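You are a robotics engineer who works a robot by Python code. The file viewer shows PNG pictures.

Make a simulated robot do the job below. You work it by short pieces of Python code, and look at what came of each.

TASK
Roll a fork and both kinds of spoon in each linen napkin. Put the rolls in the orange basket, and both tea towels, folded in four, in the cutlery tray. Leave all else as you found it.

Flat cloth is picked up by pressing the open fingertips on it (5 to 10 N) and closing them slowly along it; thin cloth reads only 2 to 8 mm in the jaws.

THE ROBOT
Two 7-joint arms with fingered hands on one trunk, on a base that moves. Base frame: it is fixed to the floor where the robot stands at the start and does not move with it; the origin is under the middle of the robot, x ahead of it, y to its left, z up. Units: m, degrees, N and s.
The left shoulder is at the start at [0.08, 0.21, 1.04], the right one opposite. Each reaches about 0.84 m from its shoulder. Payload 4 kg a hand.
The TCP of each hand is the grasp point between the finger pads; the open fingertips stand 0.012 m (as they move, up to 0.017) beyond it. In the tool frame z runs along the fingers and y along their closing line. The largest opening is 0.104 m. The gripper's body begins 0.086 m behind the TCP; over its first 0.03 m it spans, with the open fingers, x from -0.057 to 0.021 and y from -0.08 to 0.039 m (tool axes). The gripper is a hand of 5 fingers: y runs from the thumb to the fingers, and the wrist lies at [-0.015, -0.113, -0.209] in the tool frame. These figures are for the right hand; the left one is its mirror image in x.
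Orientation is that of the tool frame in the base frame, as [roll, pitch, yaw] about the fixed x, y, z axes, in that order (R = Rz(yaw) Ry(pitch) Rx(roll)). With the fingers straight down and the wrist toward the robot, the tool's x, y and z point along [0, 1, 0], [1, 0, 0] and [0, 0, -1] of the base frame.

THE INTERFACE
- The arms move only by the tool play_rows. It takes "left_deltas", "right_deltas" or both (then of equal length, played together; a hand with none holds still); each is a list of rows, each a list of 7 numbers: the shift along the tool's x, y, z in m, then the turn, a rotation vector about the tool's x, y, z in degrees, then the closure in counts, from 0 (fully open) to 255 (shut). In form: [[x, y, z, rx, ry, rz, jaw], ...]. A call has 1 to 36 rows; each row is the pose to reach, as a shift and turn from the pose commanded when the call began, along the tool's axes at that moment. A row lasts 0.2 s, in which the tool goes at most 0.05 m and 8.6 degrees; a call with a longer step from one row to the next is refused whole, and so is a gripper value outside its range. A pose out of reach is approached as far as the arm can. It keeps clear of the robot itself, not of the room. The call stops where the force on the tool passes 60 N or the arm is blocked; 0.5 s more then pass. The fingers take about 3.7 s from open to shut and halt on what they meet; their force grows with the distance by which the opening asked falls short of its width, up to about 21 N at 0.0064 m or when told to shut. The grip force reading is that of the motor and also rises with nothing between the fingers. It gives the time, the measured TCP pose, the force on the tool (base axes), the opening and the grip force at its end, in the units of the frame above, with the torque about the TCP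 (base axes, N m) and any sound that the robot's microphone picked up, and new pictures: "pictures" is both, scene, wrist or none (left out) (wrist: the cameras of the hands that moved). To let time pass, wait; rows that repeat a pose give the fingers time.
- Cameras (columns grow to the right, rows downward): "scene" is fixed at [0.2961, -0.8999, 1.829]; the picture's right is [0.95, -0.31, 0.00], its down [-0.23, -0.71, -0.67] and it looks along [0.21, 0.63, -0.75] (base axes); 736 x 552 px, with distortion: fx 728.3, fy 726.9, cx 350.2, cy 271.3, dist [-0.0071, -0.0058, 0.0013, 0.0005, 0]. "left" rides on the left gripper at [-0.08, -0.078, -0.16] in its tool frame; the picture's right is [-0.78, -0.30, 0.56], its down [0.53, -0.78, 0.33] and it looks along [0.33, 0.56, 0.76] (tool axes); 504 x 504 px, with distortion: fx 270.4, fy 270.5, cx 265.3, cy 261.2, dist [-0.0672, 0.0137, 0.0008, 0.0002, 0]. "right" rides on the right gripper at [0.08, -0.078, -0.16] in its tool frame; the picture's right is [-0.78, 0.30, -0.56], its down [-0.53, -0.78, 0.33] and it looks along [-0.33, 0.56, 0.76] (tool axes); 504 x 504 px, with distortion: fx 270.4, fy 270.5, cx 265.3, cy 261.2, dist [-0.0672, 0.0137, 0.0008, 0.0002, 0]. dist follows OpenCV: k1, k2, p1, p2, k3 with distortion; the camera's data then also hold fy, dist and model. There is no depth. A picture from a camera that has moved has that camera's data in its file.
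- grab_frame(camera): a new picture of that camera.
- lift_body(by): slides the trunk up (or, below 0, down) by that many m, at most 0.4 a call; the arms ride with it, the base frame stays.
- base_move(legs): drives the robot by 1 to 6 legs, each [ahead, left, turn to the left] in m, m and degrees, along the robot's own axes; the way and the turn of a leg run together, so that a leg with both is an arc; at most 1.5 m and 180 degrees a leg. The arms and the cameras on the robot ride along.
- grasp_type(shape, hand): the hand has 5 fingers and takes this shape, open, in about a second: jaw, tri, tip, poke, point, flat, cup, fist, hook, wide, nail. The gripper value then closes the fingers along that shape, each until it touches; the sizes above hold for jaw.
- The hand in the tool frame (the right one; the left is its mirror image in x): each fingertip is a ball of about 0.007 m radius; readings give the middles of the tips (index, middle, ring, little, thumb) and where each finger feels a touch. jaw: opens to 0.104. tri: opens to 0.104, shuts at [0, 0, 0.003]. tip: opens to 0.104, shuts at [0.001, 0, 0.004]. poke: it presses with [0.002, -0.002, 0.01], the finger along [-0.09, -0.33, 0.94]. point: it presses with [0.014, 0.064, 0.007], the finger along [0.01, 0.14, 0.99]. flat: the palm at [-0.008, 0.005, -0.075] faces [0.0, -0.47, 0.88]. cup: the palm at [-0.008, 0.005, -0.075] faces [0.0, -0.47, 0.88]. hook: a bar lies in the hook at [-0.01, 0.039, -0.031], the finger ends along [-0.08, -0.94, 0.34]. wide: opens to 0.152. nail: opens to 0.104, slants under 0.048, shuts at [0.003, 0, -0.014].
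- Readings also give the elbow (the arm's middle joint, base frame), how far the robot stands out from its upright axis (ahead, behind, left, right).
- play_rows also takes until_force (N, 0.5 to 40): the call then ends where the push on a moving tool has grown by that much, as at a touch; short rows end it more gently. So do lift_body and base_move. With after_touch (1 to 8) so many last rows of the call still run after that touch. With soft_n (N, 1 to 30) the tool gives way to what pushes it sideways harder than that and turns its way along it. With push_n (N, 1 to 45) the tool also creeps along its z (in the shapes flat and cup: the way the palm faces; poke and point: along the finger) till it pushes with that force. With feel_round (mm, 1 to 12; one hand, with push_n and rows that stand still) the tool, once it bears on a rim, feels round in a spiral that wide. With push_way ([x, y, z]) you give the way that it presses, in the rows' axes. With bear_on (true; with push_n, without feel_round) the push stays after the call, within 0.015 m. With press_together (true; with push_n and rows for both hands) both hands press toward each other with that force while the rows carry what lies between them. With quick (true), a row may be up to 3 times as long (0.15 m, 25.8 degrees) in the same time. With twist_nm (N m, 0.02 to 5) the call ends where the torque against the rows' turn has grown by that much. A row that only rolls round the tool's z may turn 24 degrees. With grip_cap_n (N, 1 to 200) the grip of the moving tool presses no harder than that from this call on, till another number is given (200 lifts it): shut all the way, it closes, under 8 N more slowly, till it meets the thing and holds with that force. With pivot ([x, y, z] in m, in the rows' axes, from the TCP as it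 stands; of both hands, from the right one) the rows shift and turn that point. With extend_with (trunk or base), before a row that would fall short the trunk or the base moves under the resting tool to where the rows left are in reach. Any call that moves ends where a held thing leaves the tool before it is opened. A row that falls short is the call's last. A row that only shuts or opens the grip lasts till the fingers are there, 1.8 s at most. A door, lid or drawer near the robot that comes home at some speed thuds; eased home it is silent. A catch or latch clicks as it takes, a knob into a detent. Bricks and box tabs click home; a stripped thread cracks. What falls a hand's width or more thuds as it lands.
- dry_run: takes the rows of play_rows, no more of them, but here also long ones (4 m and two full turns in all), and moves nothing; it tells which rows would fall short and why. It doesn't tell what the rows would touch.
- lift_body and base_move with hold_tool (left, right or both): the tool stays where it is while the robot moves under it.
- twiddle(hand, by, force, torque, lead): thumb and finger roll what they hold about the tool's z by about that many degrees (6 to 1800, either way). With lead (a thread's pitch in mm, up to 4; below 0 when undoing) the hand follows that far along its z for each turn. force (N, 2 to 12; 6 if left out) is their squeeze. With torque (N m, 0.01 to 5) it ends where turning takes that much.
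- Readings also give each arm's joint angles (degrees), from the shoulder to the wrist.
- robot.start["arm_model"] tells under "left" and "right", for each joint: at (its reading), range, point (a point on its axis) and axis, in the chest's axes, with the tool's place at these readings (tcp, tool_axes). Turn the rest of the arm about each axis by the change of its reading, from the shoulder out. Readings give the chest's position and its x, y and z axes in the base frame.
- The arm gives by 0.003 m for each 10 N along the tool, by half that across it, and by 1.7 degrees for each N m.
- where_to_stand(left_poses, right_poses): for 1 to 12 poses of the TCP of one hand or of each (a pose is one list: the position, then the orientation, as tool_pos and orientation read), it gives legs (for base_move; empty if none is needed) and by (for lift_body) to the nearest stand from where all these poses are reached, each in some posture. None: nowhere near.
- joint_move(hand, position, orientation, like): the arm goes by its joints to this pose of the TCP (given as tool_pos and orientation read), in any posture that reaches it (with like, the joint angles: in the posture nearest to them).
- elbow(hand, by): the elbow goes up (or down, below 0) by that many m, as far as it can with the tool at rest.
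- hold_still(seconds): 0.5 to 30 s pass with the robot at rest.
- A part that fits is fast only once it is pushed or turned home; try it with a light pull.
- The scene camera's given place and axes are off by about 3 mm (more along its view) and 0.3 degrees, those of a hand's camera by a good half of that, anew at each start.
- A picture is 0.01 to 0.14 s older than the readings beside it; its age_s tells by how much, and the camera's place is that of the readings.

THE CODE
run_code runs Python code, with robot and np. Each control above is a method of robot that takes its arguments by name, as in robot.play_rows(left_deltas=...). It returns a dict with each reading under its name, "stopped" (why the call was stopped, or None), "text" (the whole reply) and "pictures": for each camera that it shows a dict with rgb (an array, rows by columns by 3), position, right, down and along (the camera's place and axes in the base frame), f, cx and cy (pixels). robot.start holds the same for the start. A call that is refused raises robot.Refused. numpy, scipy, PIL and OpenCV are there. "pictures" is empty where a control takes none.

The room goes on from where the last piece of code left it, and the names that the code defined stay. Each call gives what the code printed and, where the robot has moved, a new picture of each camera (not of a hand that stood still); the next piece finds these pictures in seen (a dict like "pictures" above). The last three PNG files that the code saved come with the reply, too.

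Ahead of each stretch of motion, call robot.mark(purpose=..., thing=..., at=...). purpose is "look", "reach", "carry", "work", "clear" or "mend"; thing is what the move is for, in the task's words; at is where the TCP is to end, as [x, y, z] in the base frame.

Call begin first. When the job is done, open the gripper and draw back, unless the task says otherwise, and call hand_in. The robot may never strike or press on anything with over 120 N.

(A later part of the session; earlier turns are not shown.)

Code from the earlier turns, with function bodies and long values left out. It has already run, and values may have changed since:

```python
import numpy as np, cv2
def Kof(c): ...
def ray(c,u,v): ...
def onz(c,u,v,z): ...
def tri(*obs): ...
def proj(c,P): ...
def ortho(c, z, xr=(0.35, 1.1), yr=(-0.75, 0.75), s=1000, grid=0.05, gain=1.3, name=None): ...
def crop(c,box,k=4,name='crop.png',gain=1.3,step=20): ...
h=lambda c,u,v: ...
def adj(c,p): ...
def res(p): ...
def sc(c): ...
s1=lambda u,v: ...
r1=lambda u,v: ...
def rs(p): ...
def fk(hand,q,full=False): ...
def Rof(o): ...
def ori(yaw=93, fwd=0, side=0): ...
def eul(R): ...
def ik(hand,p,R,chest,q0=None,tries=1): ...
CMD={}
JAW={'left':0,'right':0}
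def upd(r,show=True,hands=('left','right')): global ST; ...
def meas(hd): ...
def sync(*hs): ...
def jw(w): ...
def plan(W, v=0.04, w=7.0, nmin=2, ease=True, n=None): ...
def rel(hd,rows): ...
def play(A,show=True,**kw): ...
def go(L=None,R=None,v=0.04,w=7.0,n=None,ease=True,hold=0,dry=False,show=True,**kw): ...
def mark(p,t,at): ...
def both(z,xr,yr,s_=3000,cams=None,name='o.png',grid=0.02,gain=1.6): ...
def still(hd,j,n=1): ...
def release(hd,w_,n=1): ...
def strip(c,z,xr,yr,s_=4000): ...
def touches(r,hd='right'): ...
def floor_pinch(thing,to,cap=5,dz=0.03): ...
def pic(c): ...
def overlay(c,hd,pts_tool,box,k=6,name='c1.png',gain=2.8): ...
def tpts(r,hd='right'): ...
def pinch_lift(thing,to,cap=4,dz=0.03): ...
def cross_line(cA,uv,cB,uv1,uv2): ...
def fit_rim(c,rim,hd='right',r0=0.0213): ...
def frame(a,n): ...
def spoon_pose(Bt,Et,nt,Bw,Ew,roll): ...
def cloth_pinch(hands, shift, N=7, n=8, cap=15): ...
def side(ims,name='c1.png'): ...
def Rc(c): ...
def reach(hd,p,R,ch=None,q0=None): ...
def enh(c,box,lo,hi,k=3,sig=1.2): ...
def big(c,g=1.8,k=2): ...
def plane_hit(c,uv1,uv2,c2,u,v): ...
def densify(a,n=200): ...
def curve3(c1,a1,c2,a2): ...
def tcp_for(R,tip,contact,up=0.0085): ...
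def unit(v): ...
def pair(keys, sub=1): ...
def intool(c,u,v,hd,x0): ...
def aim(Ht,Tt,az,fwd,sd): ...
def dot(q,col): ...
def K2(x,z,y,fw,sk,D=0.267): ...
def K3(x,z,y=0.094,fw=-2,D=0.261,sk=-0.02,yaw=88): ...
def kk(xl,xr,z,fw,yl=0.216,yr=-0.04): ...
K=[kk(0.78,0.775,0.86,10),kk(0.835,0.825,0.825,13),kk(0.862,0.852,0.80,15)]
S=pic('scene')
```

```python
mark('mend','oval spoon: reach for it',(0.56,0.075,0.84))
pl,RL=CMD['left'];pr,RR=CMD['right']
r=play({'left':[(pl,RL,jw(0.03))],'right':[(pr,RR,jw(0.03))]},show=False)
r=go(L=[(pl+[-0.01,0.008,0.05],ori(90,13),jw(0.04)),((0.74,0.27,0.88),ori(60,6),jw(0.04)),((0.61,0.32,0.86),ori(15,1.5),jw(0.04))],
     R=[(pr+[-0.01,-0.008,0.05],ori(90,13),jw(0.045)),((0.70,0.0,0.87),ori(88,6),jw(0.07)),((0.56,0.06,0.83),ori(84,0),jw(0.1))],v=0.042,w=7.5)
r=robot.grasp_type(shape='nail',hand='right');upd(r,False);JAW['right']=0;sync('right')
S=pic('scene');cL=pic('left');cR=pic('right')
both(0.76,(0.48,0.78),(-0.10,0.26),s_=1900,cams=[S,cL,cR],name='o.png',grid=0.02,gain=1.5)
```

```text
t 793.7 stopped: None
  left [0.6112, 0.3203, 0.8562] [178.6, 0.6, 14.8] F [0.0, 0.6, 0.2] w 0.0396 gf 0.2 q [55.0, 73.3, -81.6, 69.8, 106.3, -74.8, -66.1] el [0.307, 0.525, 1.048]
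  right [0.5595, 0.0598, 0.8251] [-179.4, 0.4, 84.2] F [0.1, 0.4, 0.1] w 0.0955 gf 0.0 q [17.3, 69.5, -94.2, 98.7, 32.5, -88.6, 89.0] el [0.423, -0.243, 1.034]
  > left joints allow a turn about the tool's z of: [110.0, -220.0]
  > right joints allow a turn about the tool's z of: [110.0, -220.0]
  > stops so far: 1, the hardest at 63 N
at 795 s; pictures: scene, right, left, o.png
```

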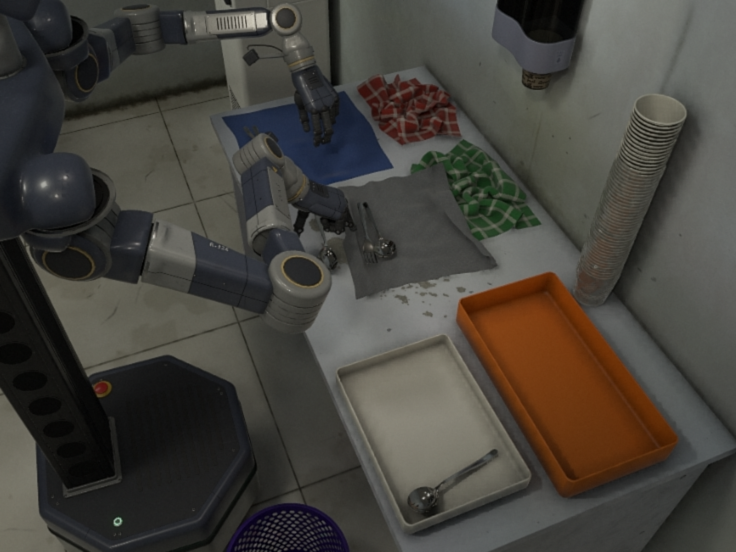

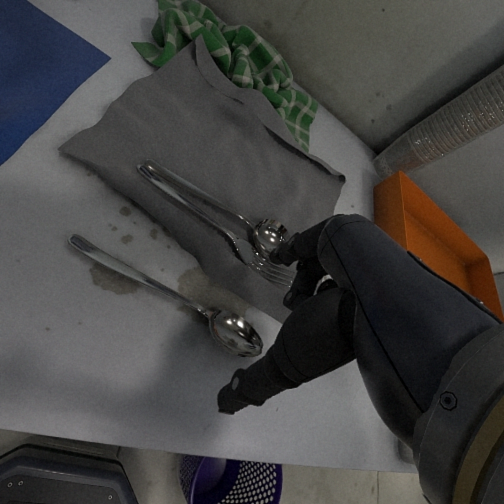

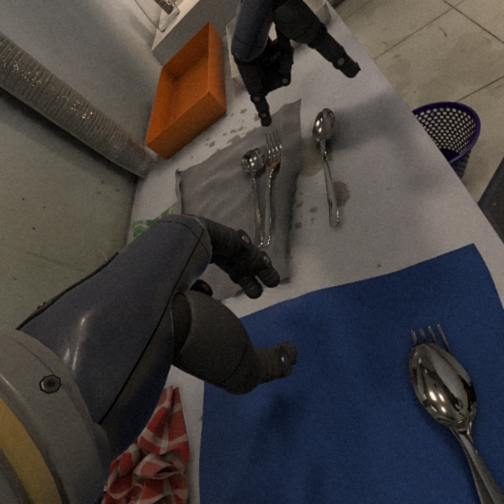

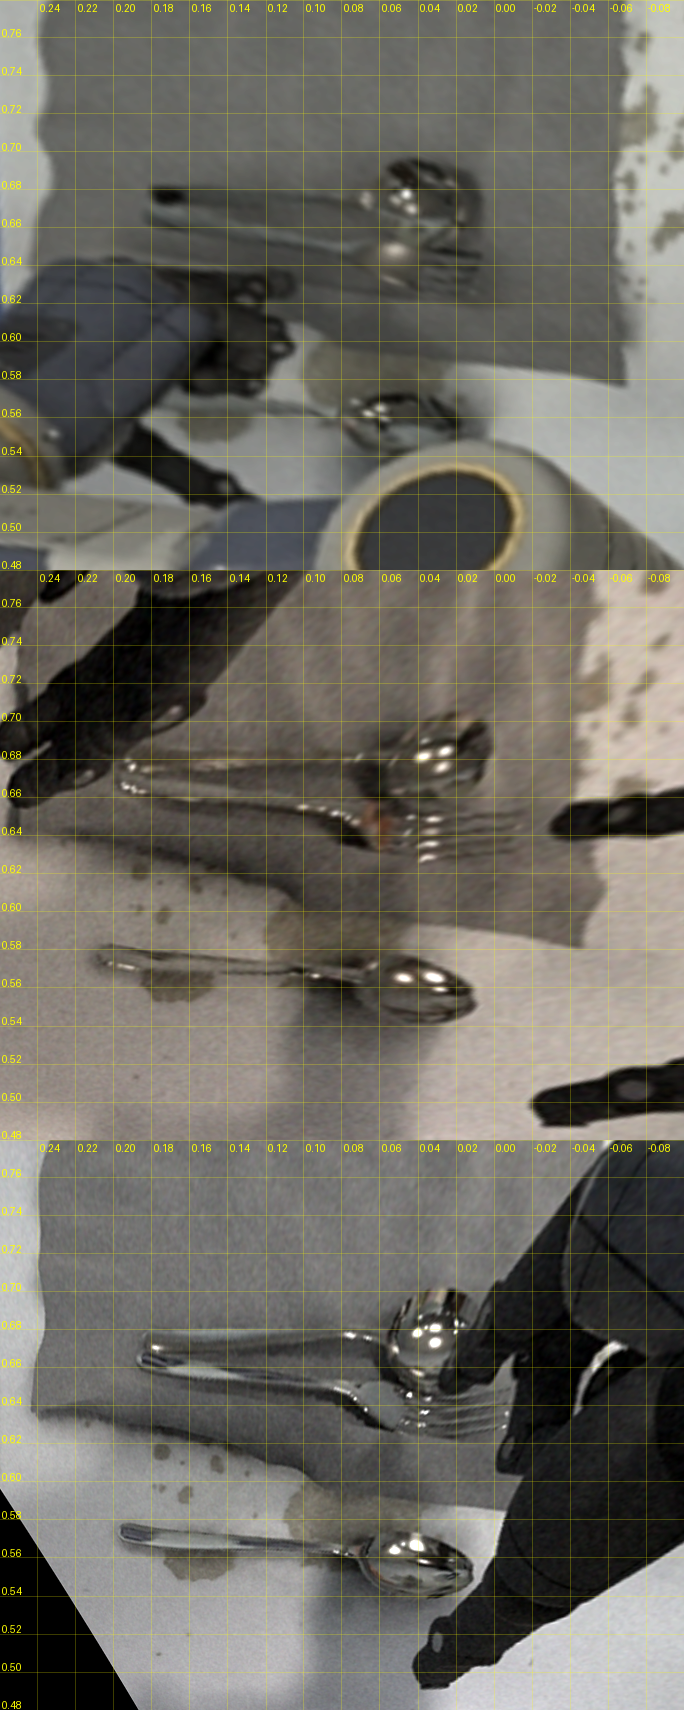

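```python
side([crop(cR,(60,220,280,380),5,None,1.8,step=10),crop(cL,(290,95,370,235),6,None,1.8,step=10)],'c1.png')
print(r['right_fingertips'])
```

```text
[[0.0007, 0.0536, 0.004], [-0.0087, -0.0035, -0.0426], [-0.025, -0.0074, -0.0548], [-0.0365, -0.0082, -0.0618], [0.0, -0.0585, 0.0026]]
at 795 s; pictures: c1.png
```

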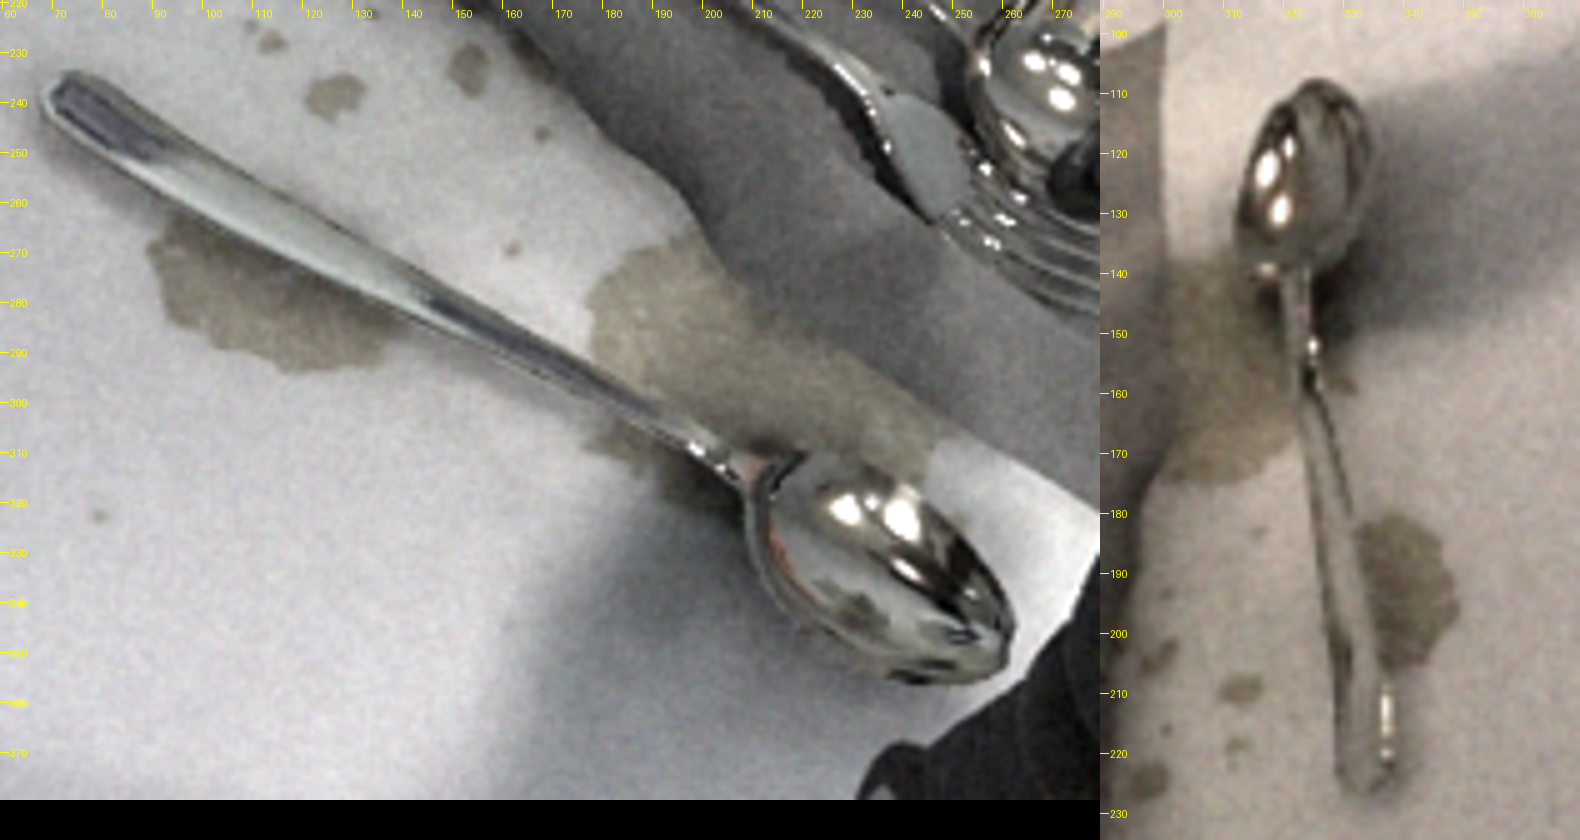

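```python
E=tri((cR,69,237),(cL,334,226.5));B=tri((cR,209,314),(cL,322,140));T=tri((cR,261.5,352),(cL,326,108))
print(E,B,T)
print(np.linalg.norm(E[0]-B[0]),np.linalg.norm(E[0]-T[0]))
for uv in[(200,309.5),(190,304),(180,297.5)]:print(uv,onz(cR,*uv,0.7655).round(4))
```

```text
(array([0.5798, 0.2001, 0.7469]), [0.0015, 0.0015]) (array([0.564 , 0.0732, 0.7623]), [0.0015, 0.0015]) (array([0.5489, 0.0102, 0.7592]), [0.0006, 0.0006])
0.12880376547290845 0.1927903265208086
(200, 309.5) [0.5619 0.0836 0.7655]
(190, 304) [0.5628 0.0934 0.7655]
(180, 297.5) [0.5644 0.1034 0.7655]
at 795 s; pictures: none, as the robot has not moved
```

```python
mark('mend','oval spoon: grasp at the neck',(0.562,0.0805,0.745))
Rg=ori(83.3,0,0)
r=go(R=[((0.5622,0.0805,0.772),Rg,jw(0.016))],n=14,hold=2)
print(r['right_fingertips'])
cR=pic('right');cL=pic('left')
p,R_=meas('right');tips=p+R_.apply(np.array(r['right_fingertips']))
print(tips.round(4))
side([crop(cR,(170,230,330,390),6,None,1.8,step=10),crop(cL,(280,85,380,235),6,None,1.8,step=10)],'c1.png')
print(proj(cR,[[0.5622,0.0835,0.7655]]))
```

```text
t 798.3 stopped: None
  right [0.5621, 0.0808, 0.7718] [-179.9, 0.2, 83.2] F [-0.8, 0.2, -1.0] w 0.0156 gf 0.2 q [12.7, 64.4, -98.1, 91.1, 26.8, -84.0, 93.0] el [0.421, -0.219, 1.009]
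  > left_mean force: [0.47, 0.79, 0.3]
  > right_mean force: [-0.93, 0.22, -0.95]
  > right joints allow a turn about the tool's z of: [120.0, -60.0]
  > stops so far: 1, the hardest at 63 N
[[0.0022, 0.0151, -0.0137], [-0.0096, -0.0038, -0.0463], [-0.025, -0.0074, -0.0548], [-0.0366, -0.0081, -0.062], [0.0027, -0.0148, -0.0148]]
[[0.5774 0.0812 0.7855]
 [0.5573 0.0719 0.8181]
 [0.5519 0.057  0.8267]
 [0.5499 0.0456 0.8339]
 [0.5478 0.0853 0.7866]]
[[251.76362495 310.24883396]]
at 798 s; pictures: scene, right, c1.png
```

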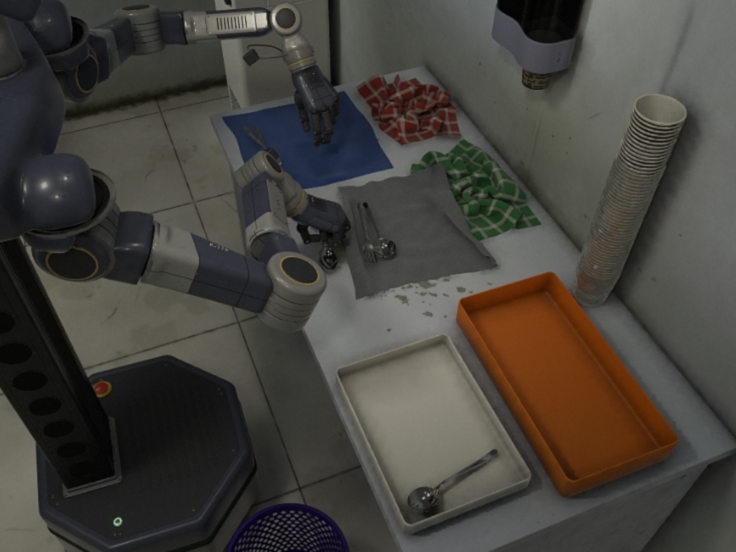

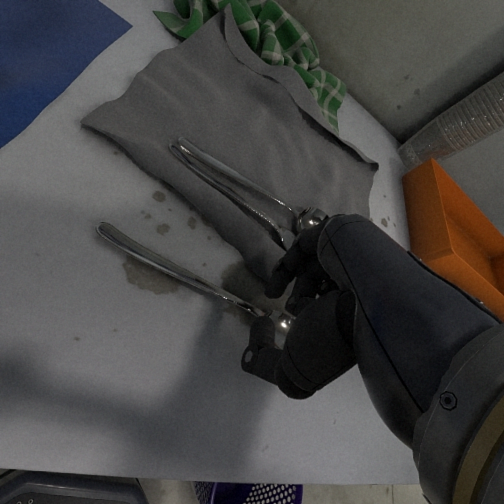

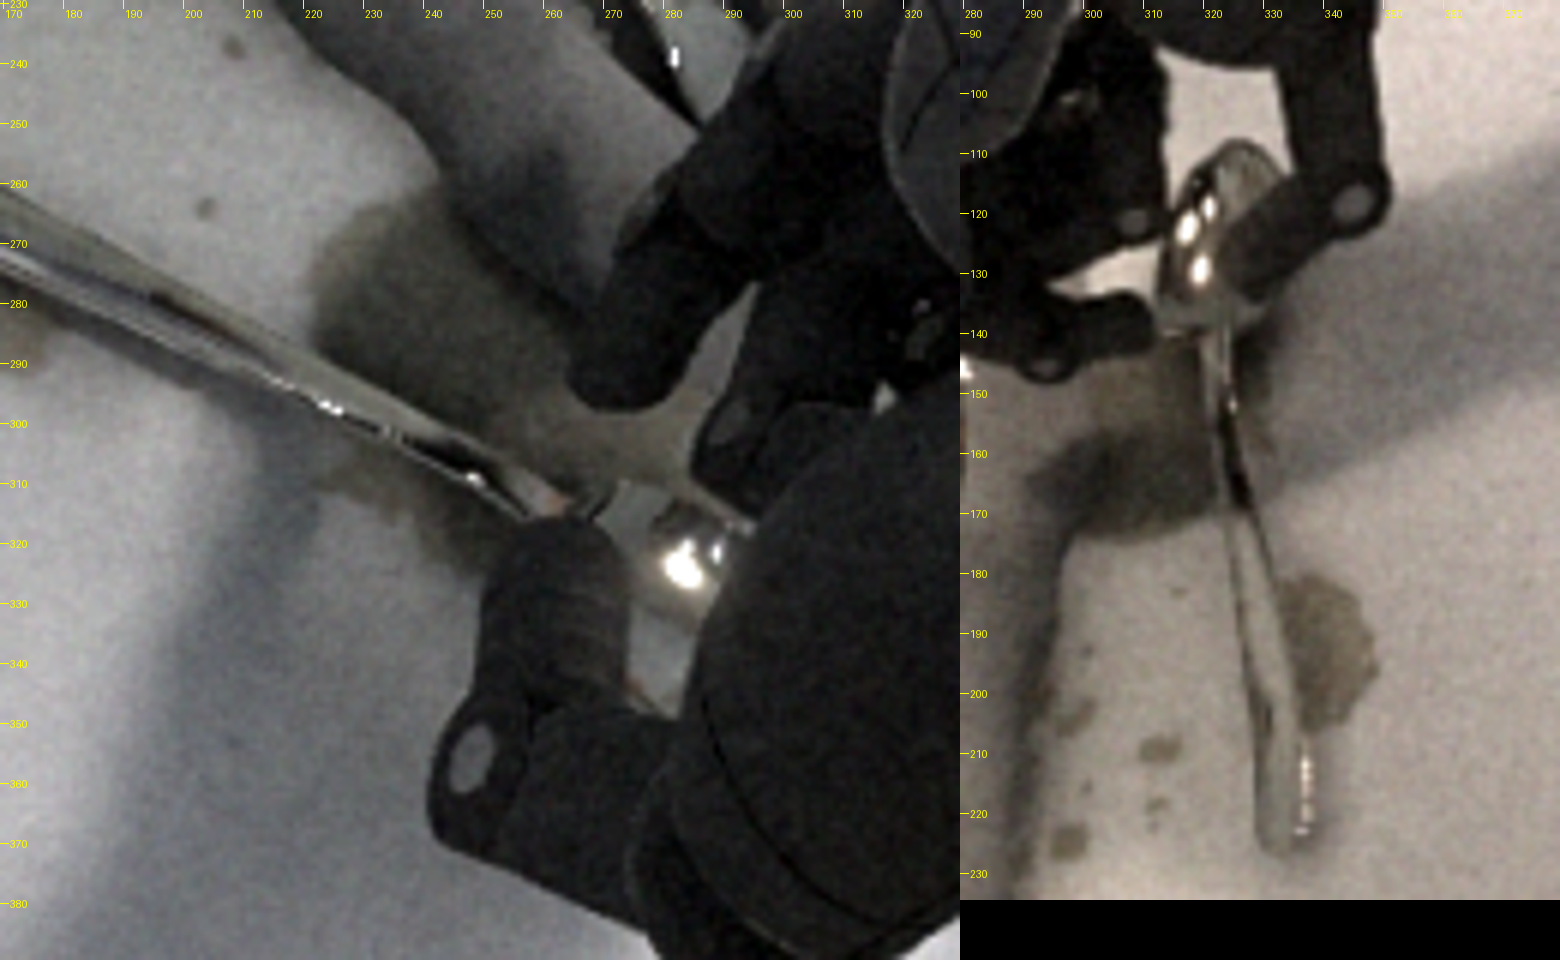

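```python
r=go(R=[((0.5625,0.0808,0.7505),Rg,jw(0.016))],n=4,show=False)
r=play(still('right',JAW['right'],8),push_n=3)
print(tpts(r))
r=play(still('right',255,4),push_n=3,grip_cap_n=5)
print(tpts(r),r['right_fingertips'])
cR=pic('right');cL=pic('left');a1=crop(cR,(170,230,330,390),5,None,1.8,step=10);b1=crop(cL,(280,85,380,235),5,None,1.8,step=10)
p,R_=CMD['right']
r=play({'right':[(p+[0,0,0.008*i],R_,255) for i in range(1,5)]})
print(tpts(r))
cR=pic('right');cL=pic('left')
side([a1,b1,crop(cL,(280,65,380,235),5,None,1.8,step=10)],'c1.png')
```

```text
t 801.5 stopped: None
  right [0.5634, 0.0815, 0.7427] [-180.0, -0.2, 83.2] F [1.1, 0.4, 3.1] w 0.0165 gf 0.1 q [12.6, 61.5, -100.6, 87.8, 23.7, -80.0, 94.5] el [0.415, -0.217, 0.998]
  > left_mean force: [0.32, 0.73, 0.39]
  > right_mean force: [0.54, 0.39, 0.8]
  > right_touch: [[0.0053, 0.017, -0.0073], -, -, -, [0.0022, -0.0162, -0.0072]]
  > right joints allow a turn about the tool's z of: [130.0, -60.0]
  > stops so far: 1, the hardest at 63 N
[[0.0053, 0.017, -0.0073], None, None, None, [0.0022, -0.0162, -0.0072]]
t 804.0 stopped: None
  right [0.5636, 0.0819, 0.7427] [-180.0, -0.3, 83.2] F [1.2, 0.4, 3.1] w 0.0 gf 5.2 q [12.5, 61.5, -100.5, 87.7, 23.7, -79.9, 94.5] el [0.415, -0.217, 0.9971]
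  > left_mean force: [0.28, 0.76, 0.41]
  > right_mean force: [1.15, -0.51, 2.32]
  > right_touch: [[0.0058, 0.0031, -0.0118], -, -, -, -]
  > right joints allow a turn about the tool's z of: [130.0, -60.0]
  > stops so far: 1, the hardest at 63 N
[[0.0058, 0.0031, -0.0118], None, None, None, None] [[0.0039, 0.0047, -0.0145], [-0.008, -0.0036, -0.055], [-0.0246, -0.0059, -0.0624], [-0.0361, -0.0075, -0.0675], [0.0025, -0.0072, -0.0148]]
t 805.3 stopped: None
  right [0.5624, 0.081, 0.7731] [-179.8, -0.2, 83.2] F [-0.4, -0.3, -1.2] w 0.0 gf 2.9 q [13.1, 63.7, -97.5, 91.3, 26.2, -83.9, 92.6] el [0.419, -0.221, 1.007]
  > right joints allow a turn about the tool's z of: [120.0, -60.0]
  > stops so far: 1, the hardest at 63 N
[None, None, None, None, None]
at 805 s; pictures: scene, right, c1.png
```

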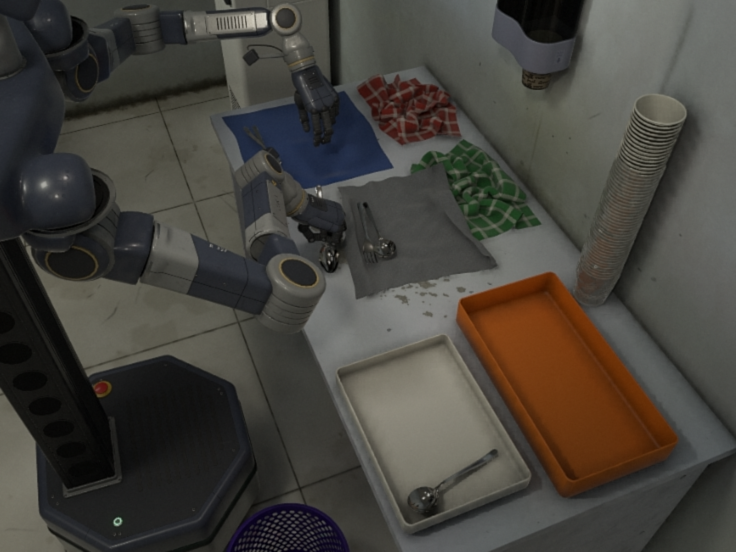

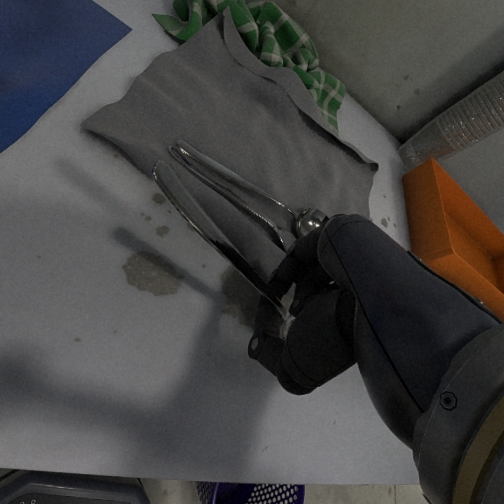

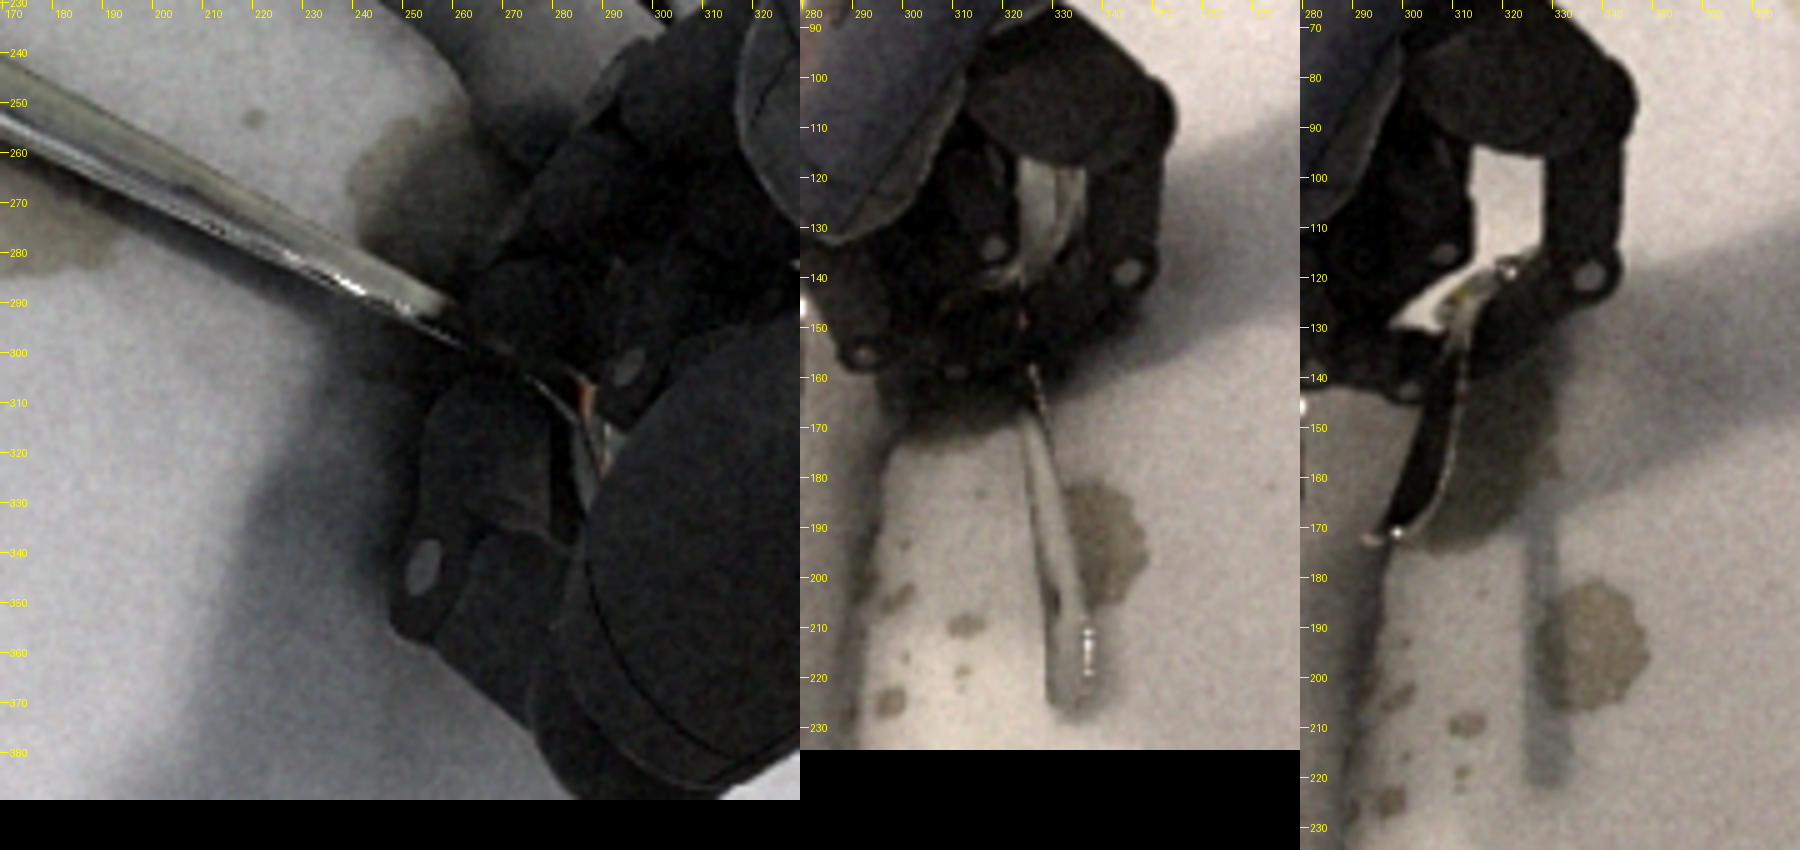

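```python
S=pic('scene')
E=tri((cR,156,163),(cL,294,171.5),(S,319.5,186));print(E)
N_=np.array([0.5625,0.084,0.795]);d=unit(N_-E[0]);print(d,'tip',E[0]+d*0.188)
side([crop(S,(295,175,365,285),8,None,2.2,step=10),crop(cR,(140,150,310,350),4,None,2,step=10)],'c1.png')
print(proj(S,[E[0]+d*0.188,[0.553,0.02,0.751]]))
```

```text
(array([0.5823, 0.1809, 0.8328]), [0.0017, 0.003, 0.0014])
[-0.18700486 -0.91519045 -0.35700928] tip [0.54714309 0.0088442  0.76568226]
[[329.02935704 271.26558027]
 [330.40184661 271.48704886]]
at 805 s; pictures: c1.png
```

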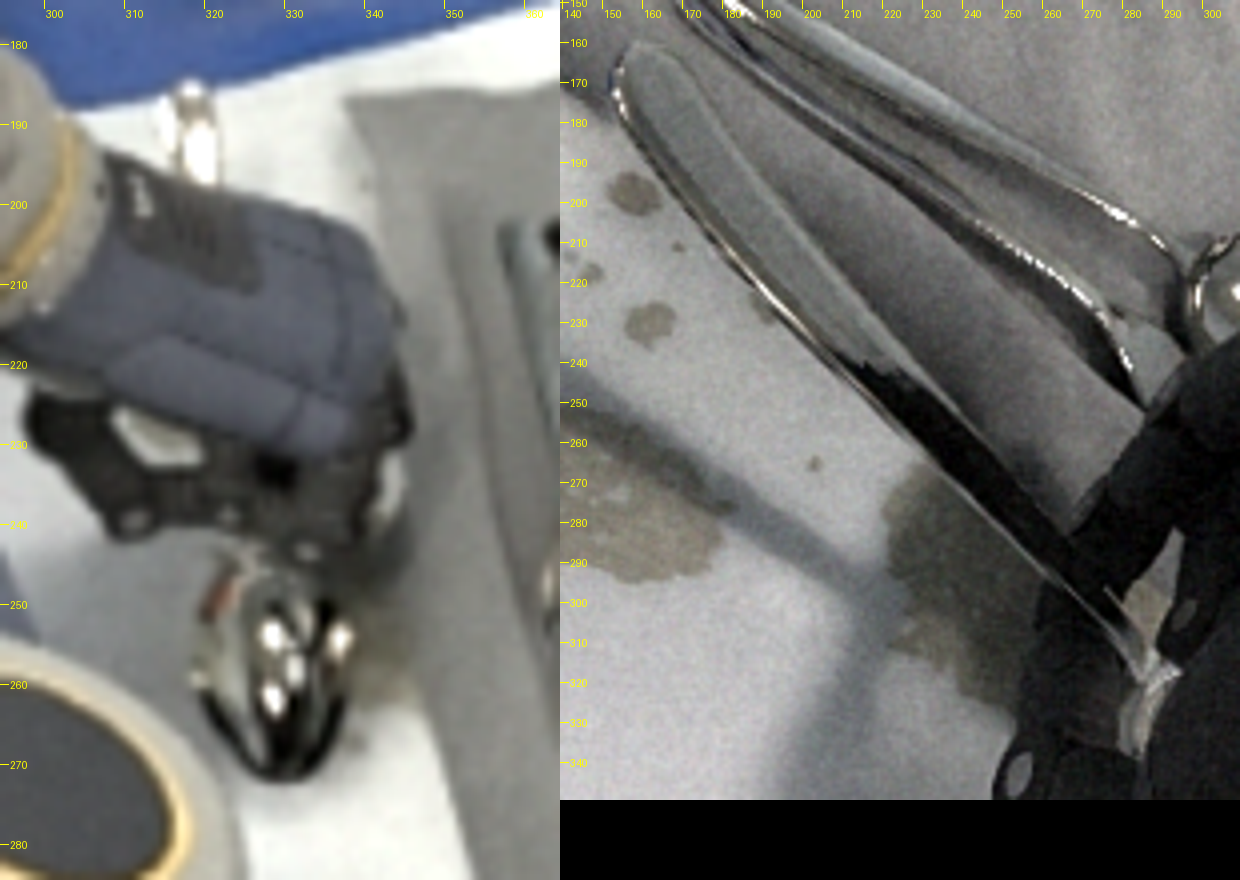

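```python
mark('mend','oval spoon: carry onto the grey napkin',(0.66,0.08,0.79))
p,R_=CMD['right']
r=play({'right':[(p+[0,0,0.005*i],R_,255) for i in range(1,3)]})
S=pic('scene');cR=pic('right');cL=pic('left')
side([crop(S,(295,165,365,285),7,None,2.2,step=10),crop(cR,(140,130,310,350),4,None,2,step=10),crop(cL,(270,65,370,215),5,None,1.8,step=10)],'c1.png')
```

```text
t 806.1 stopped: None
  right [0.5629, 0.0817, 0.7828] [-179.9, -0.1, 83.1] F [0.8, -0.2, -1.1] w 0.0 gf 2.6 q [12.8, 65.1, -97.0, 92.0, 27.6, -84.8, 92.6] el [0.423, -0.22, 1.014]
  > right joints allow a turn about the tool's z of: [110.0, -70.0]
  > stops so far: 1, the hardest at 63 N
at 806 s; pictures: scene, right, c1.png
```

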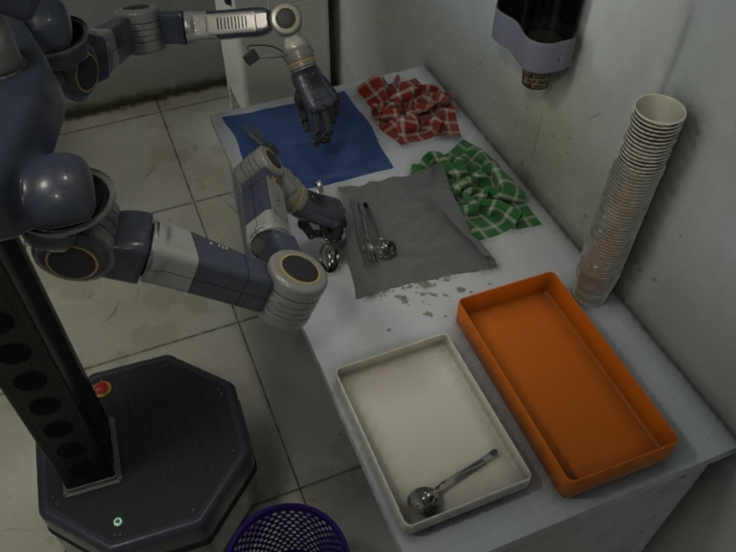

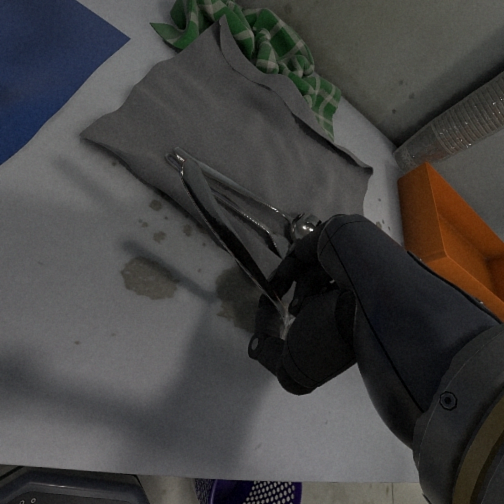

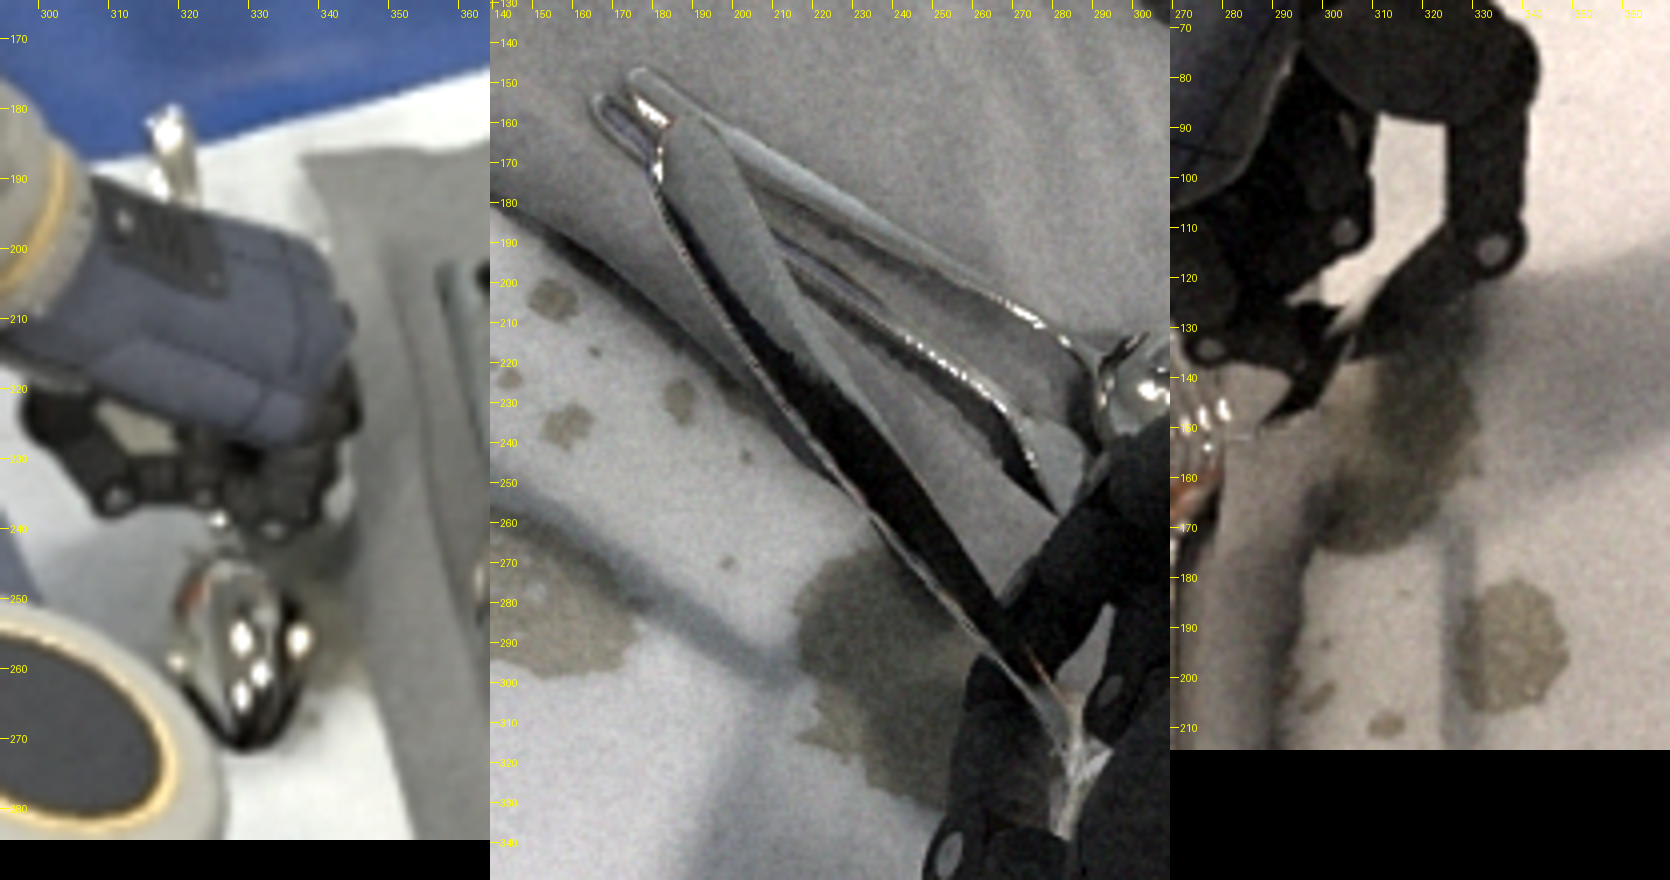

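```python
mark('mend','oval spoon: grip closer to the bowl',(0.562,0.076,0.747))
r=go(R=[((0.5626,0.0808,0.7465),Rg,255)],n=6,show=False)
r=play(still('right',jw(0.014),1))
S=pic('scene');cR=pic('right');cL=pic('left')
print(r['right_fingertips'])
side([crop(S,(295,185,365,285),7,None,2.2,step=10),crop(cR,(190,240,330,380),5,None,2.4,step=10),crop(cL,(280,85,380,235),5,None,1.8,step=10)],'c1.png')
```

```text
t 808.8 stopped: None
  right [0.5617, 0.0802, 0.7449] [-179.9, -0.1, 83.1] F [-0.2, -0.7, 0.0] w 0.0143 gf 0.1 q [12.9, 61.9, -100.6, 88.6, 24.2, -80.5, 94.5] el [0.416, -0.219, 0.998]
  > left_mean force: [0.23, 0.92, 0.33]
  > right_mean force: [-0.08, -0.87, -0.1]
  > right_touch: [[0.0041, 0.0135, -0.0194], [-0.0099, 0.0118, -0.023], -, -, -]
  > right joints allow a turn about the tool's z of: [130.0, -60.0]
  > stops so far: 1, the hardest at 63 N
[[0.0029, 0.0149, -0.0133], [-0.0093, -0.0032, -0.0474], [-0.0243, -0.0072, -0.0556], [-0.0371, -0.0075, -0.0629], [0.0032, -0.0157, -0.0147]]
at 809 s; pictures: scene, right, c1.png
```

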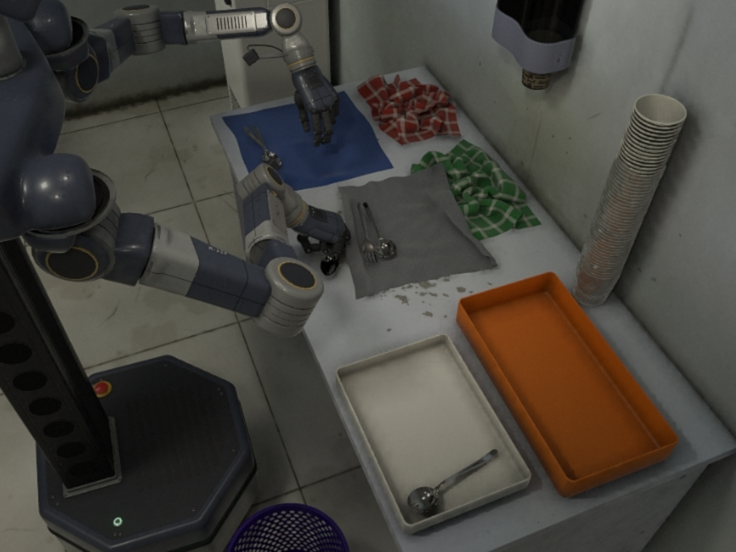

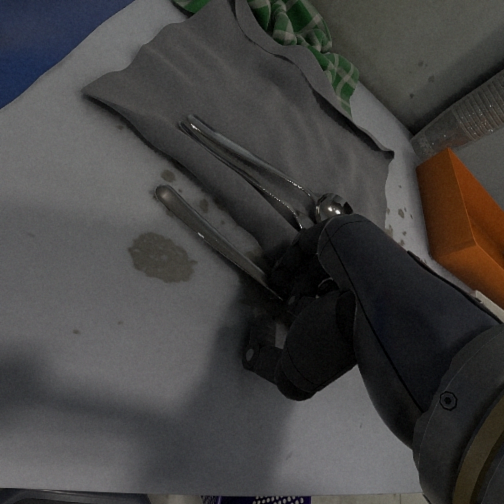

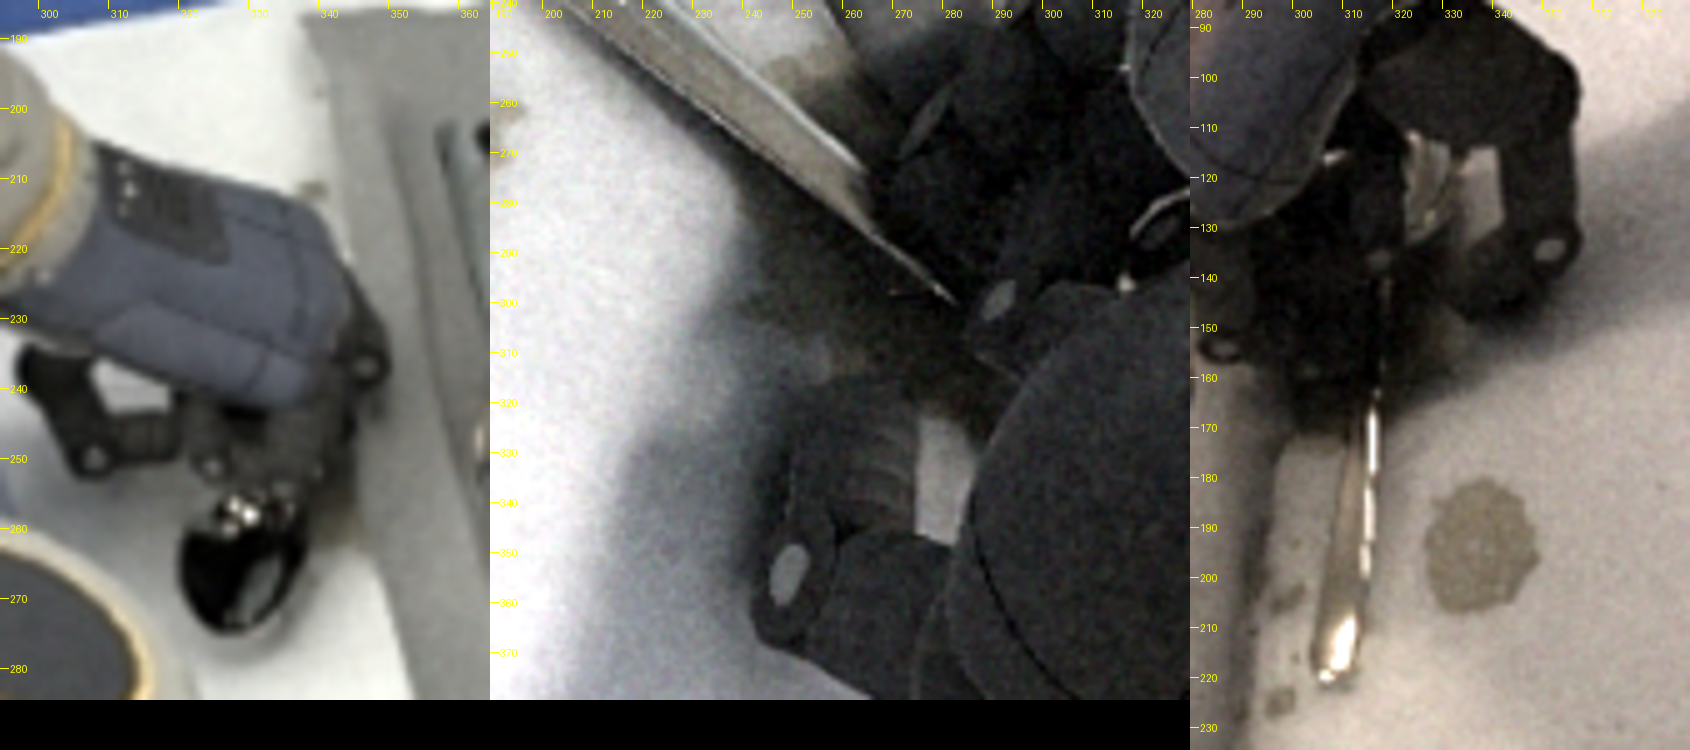

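```python
PP=np.array([0.003,0,-0.0142])
def atp(P,R): return np.array(P,float)-R.apply(PP)
Rt=ori(80,0,-15)
r=go(R=[(atp((0.5622,0.0832,0.7566),Rt),Rt,None)],n=4,show=False)
print(tpts(r))
r=go(R=[(atp((0.5735,0.081,0.7568),Rt),Rt,None)],n=3)
print(tpts(r))
S=pic('scene');cR=pic('right');cL=pic('left')
side([crop(S,(295,185,365,285),7,None,2.2,step=10),crop(cR,(190,240,330,380),5,None,2.8,step=10),crop(cL,(280,85,380,235),5,None,1.8,step=10)],'c1.png')
```

```text
[[0.0068, 0.0126, -0.0081], None, None, None, [0.008, -0.0093, -0.0082]]
t 810.8 stopped: None
  right [0.5709, 0.0745, 0.7449] [-179.9, 15.3, 79.9] F [-4.0, 1.1, 5.2] w 0.0136 gf 0.0 q [0.0, 64.4, -97.3, 75.8, 29.4, -92.2, 88.6] el [0.432, -0.16, 1.009]
  > right_touch: [[0.0077, 0.01, -0.0072], -, -, -, [0.0083, -0.0102, -0.0083]]
  > right joints allow a turn about the tool's z of: [80.0, -150.0]
  > stops so far: 1, the hardest at 63 N
[[0.0077, 0.01, -0.0072], None, None, None, [0.0083, -0.0102, -0.0083]]
at 811 s; pictures: scene, right, c1.png
```

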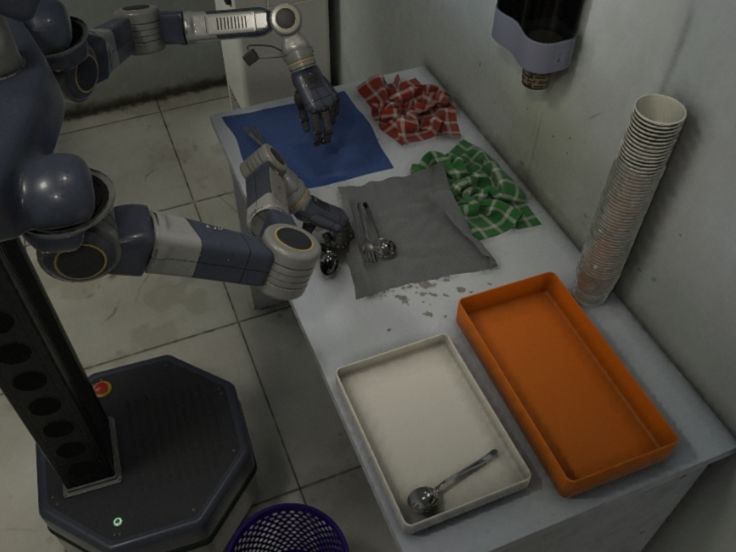

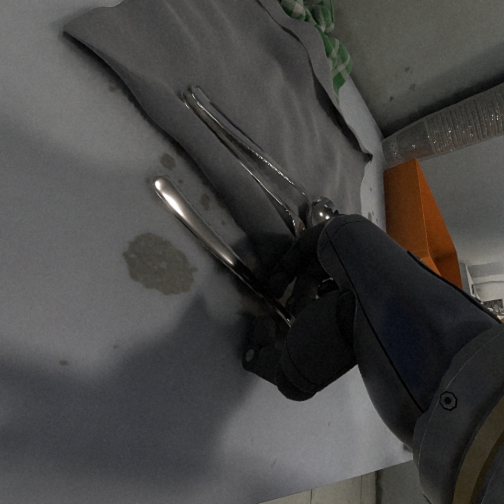

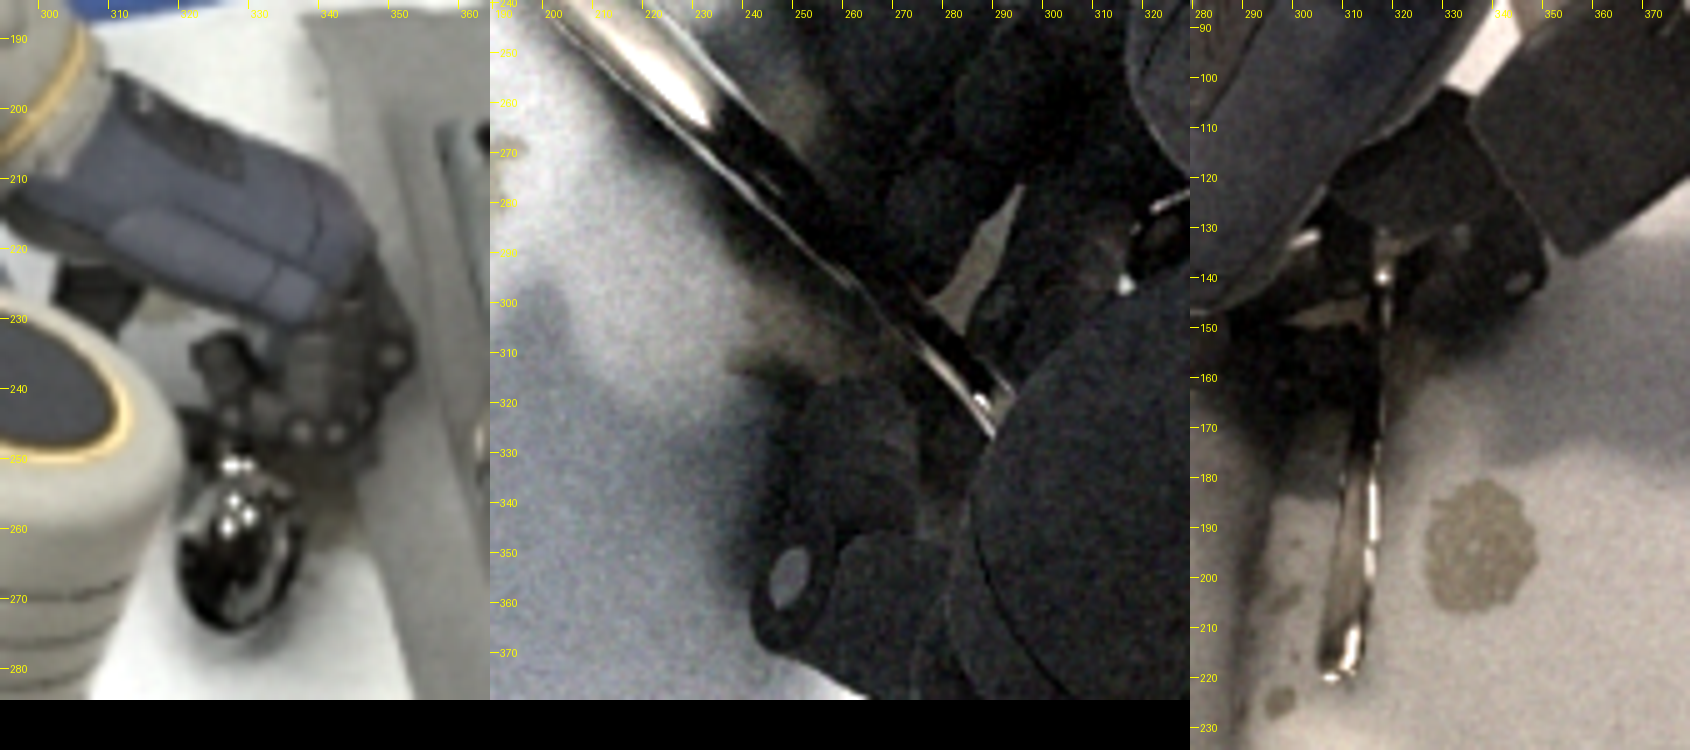

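```python
crop(cR,(140,165,200,225),8,'c1.png',1.5,step=10)
E=onz(cR,156.5,179,0.753);print(E, onz(cL,307.5,222,0.753))
for uv in[(255,283),(272,302),(288,320)]:print(uv,onz(cR,*uv,0.765).round(4))
print('tip',onz(S,327,274.7,0.759))
p,R_=meas('right');print((p+R_.apply(np.array(r['right_fingertips']))).round(4))
```

```text
[0.60572342 0.17688174 0.753     ] [0.61030105 0.18296964 0.753     ]
(255, 283) [0.577  0.1025 0.765 ]
(272, 302) [0.5716 0.0844 0.765 ]
(288, 320) [0.5659 0.0655 0.765 ]
tip [0.54233383 0.00731388 0.759     ]
[[0.5861 0.0786 0.7578]
 [0.5685 0.0785 0.7931]
 [0.5624 0.0671 0.805 ]
 [0.5592 0.0579 0.8141]
 [0.5571 0.0826 0.7601]]
at 811 s; pictures: c1.png
```

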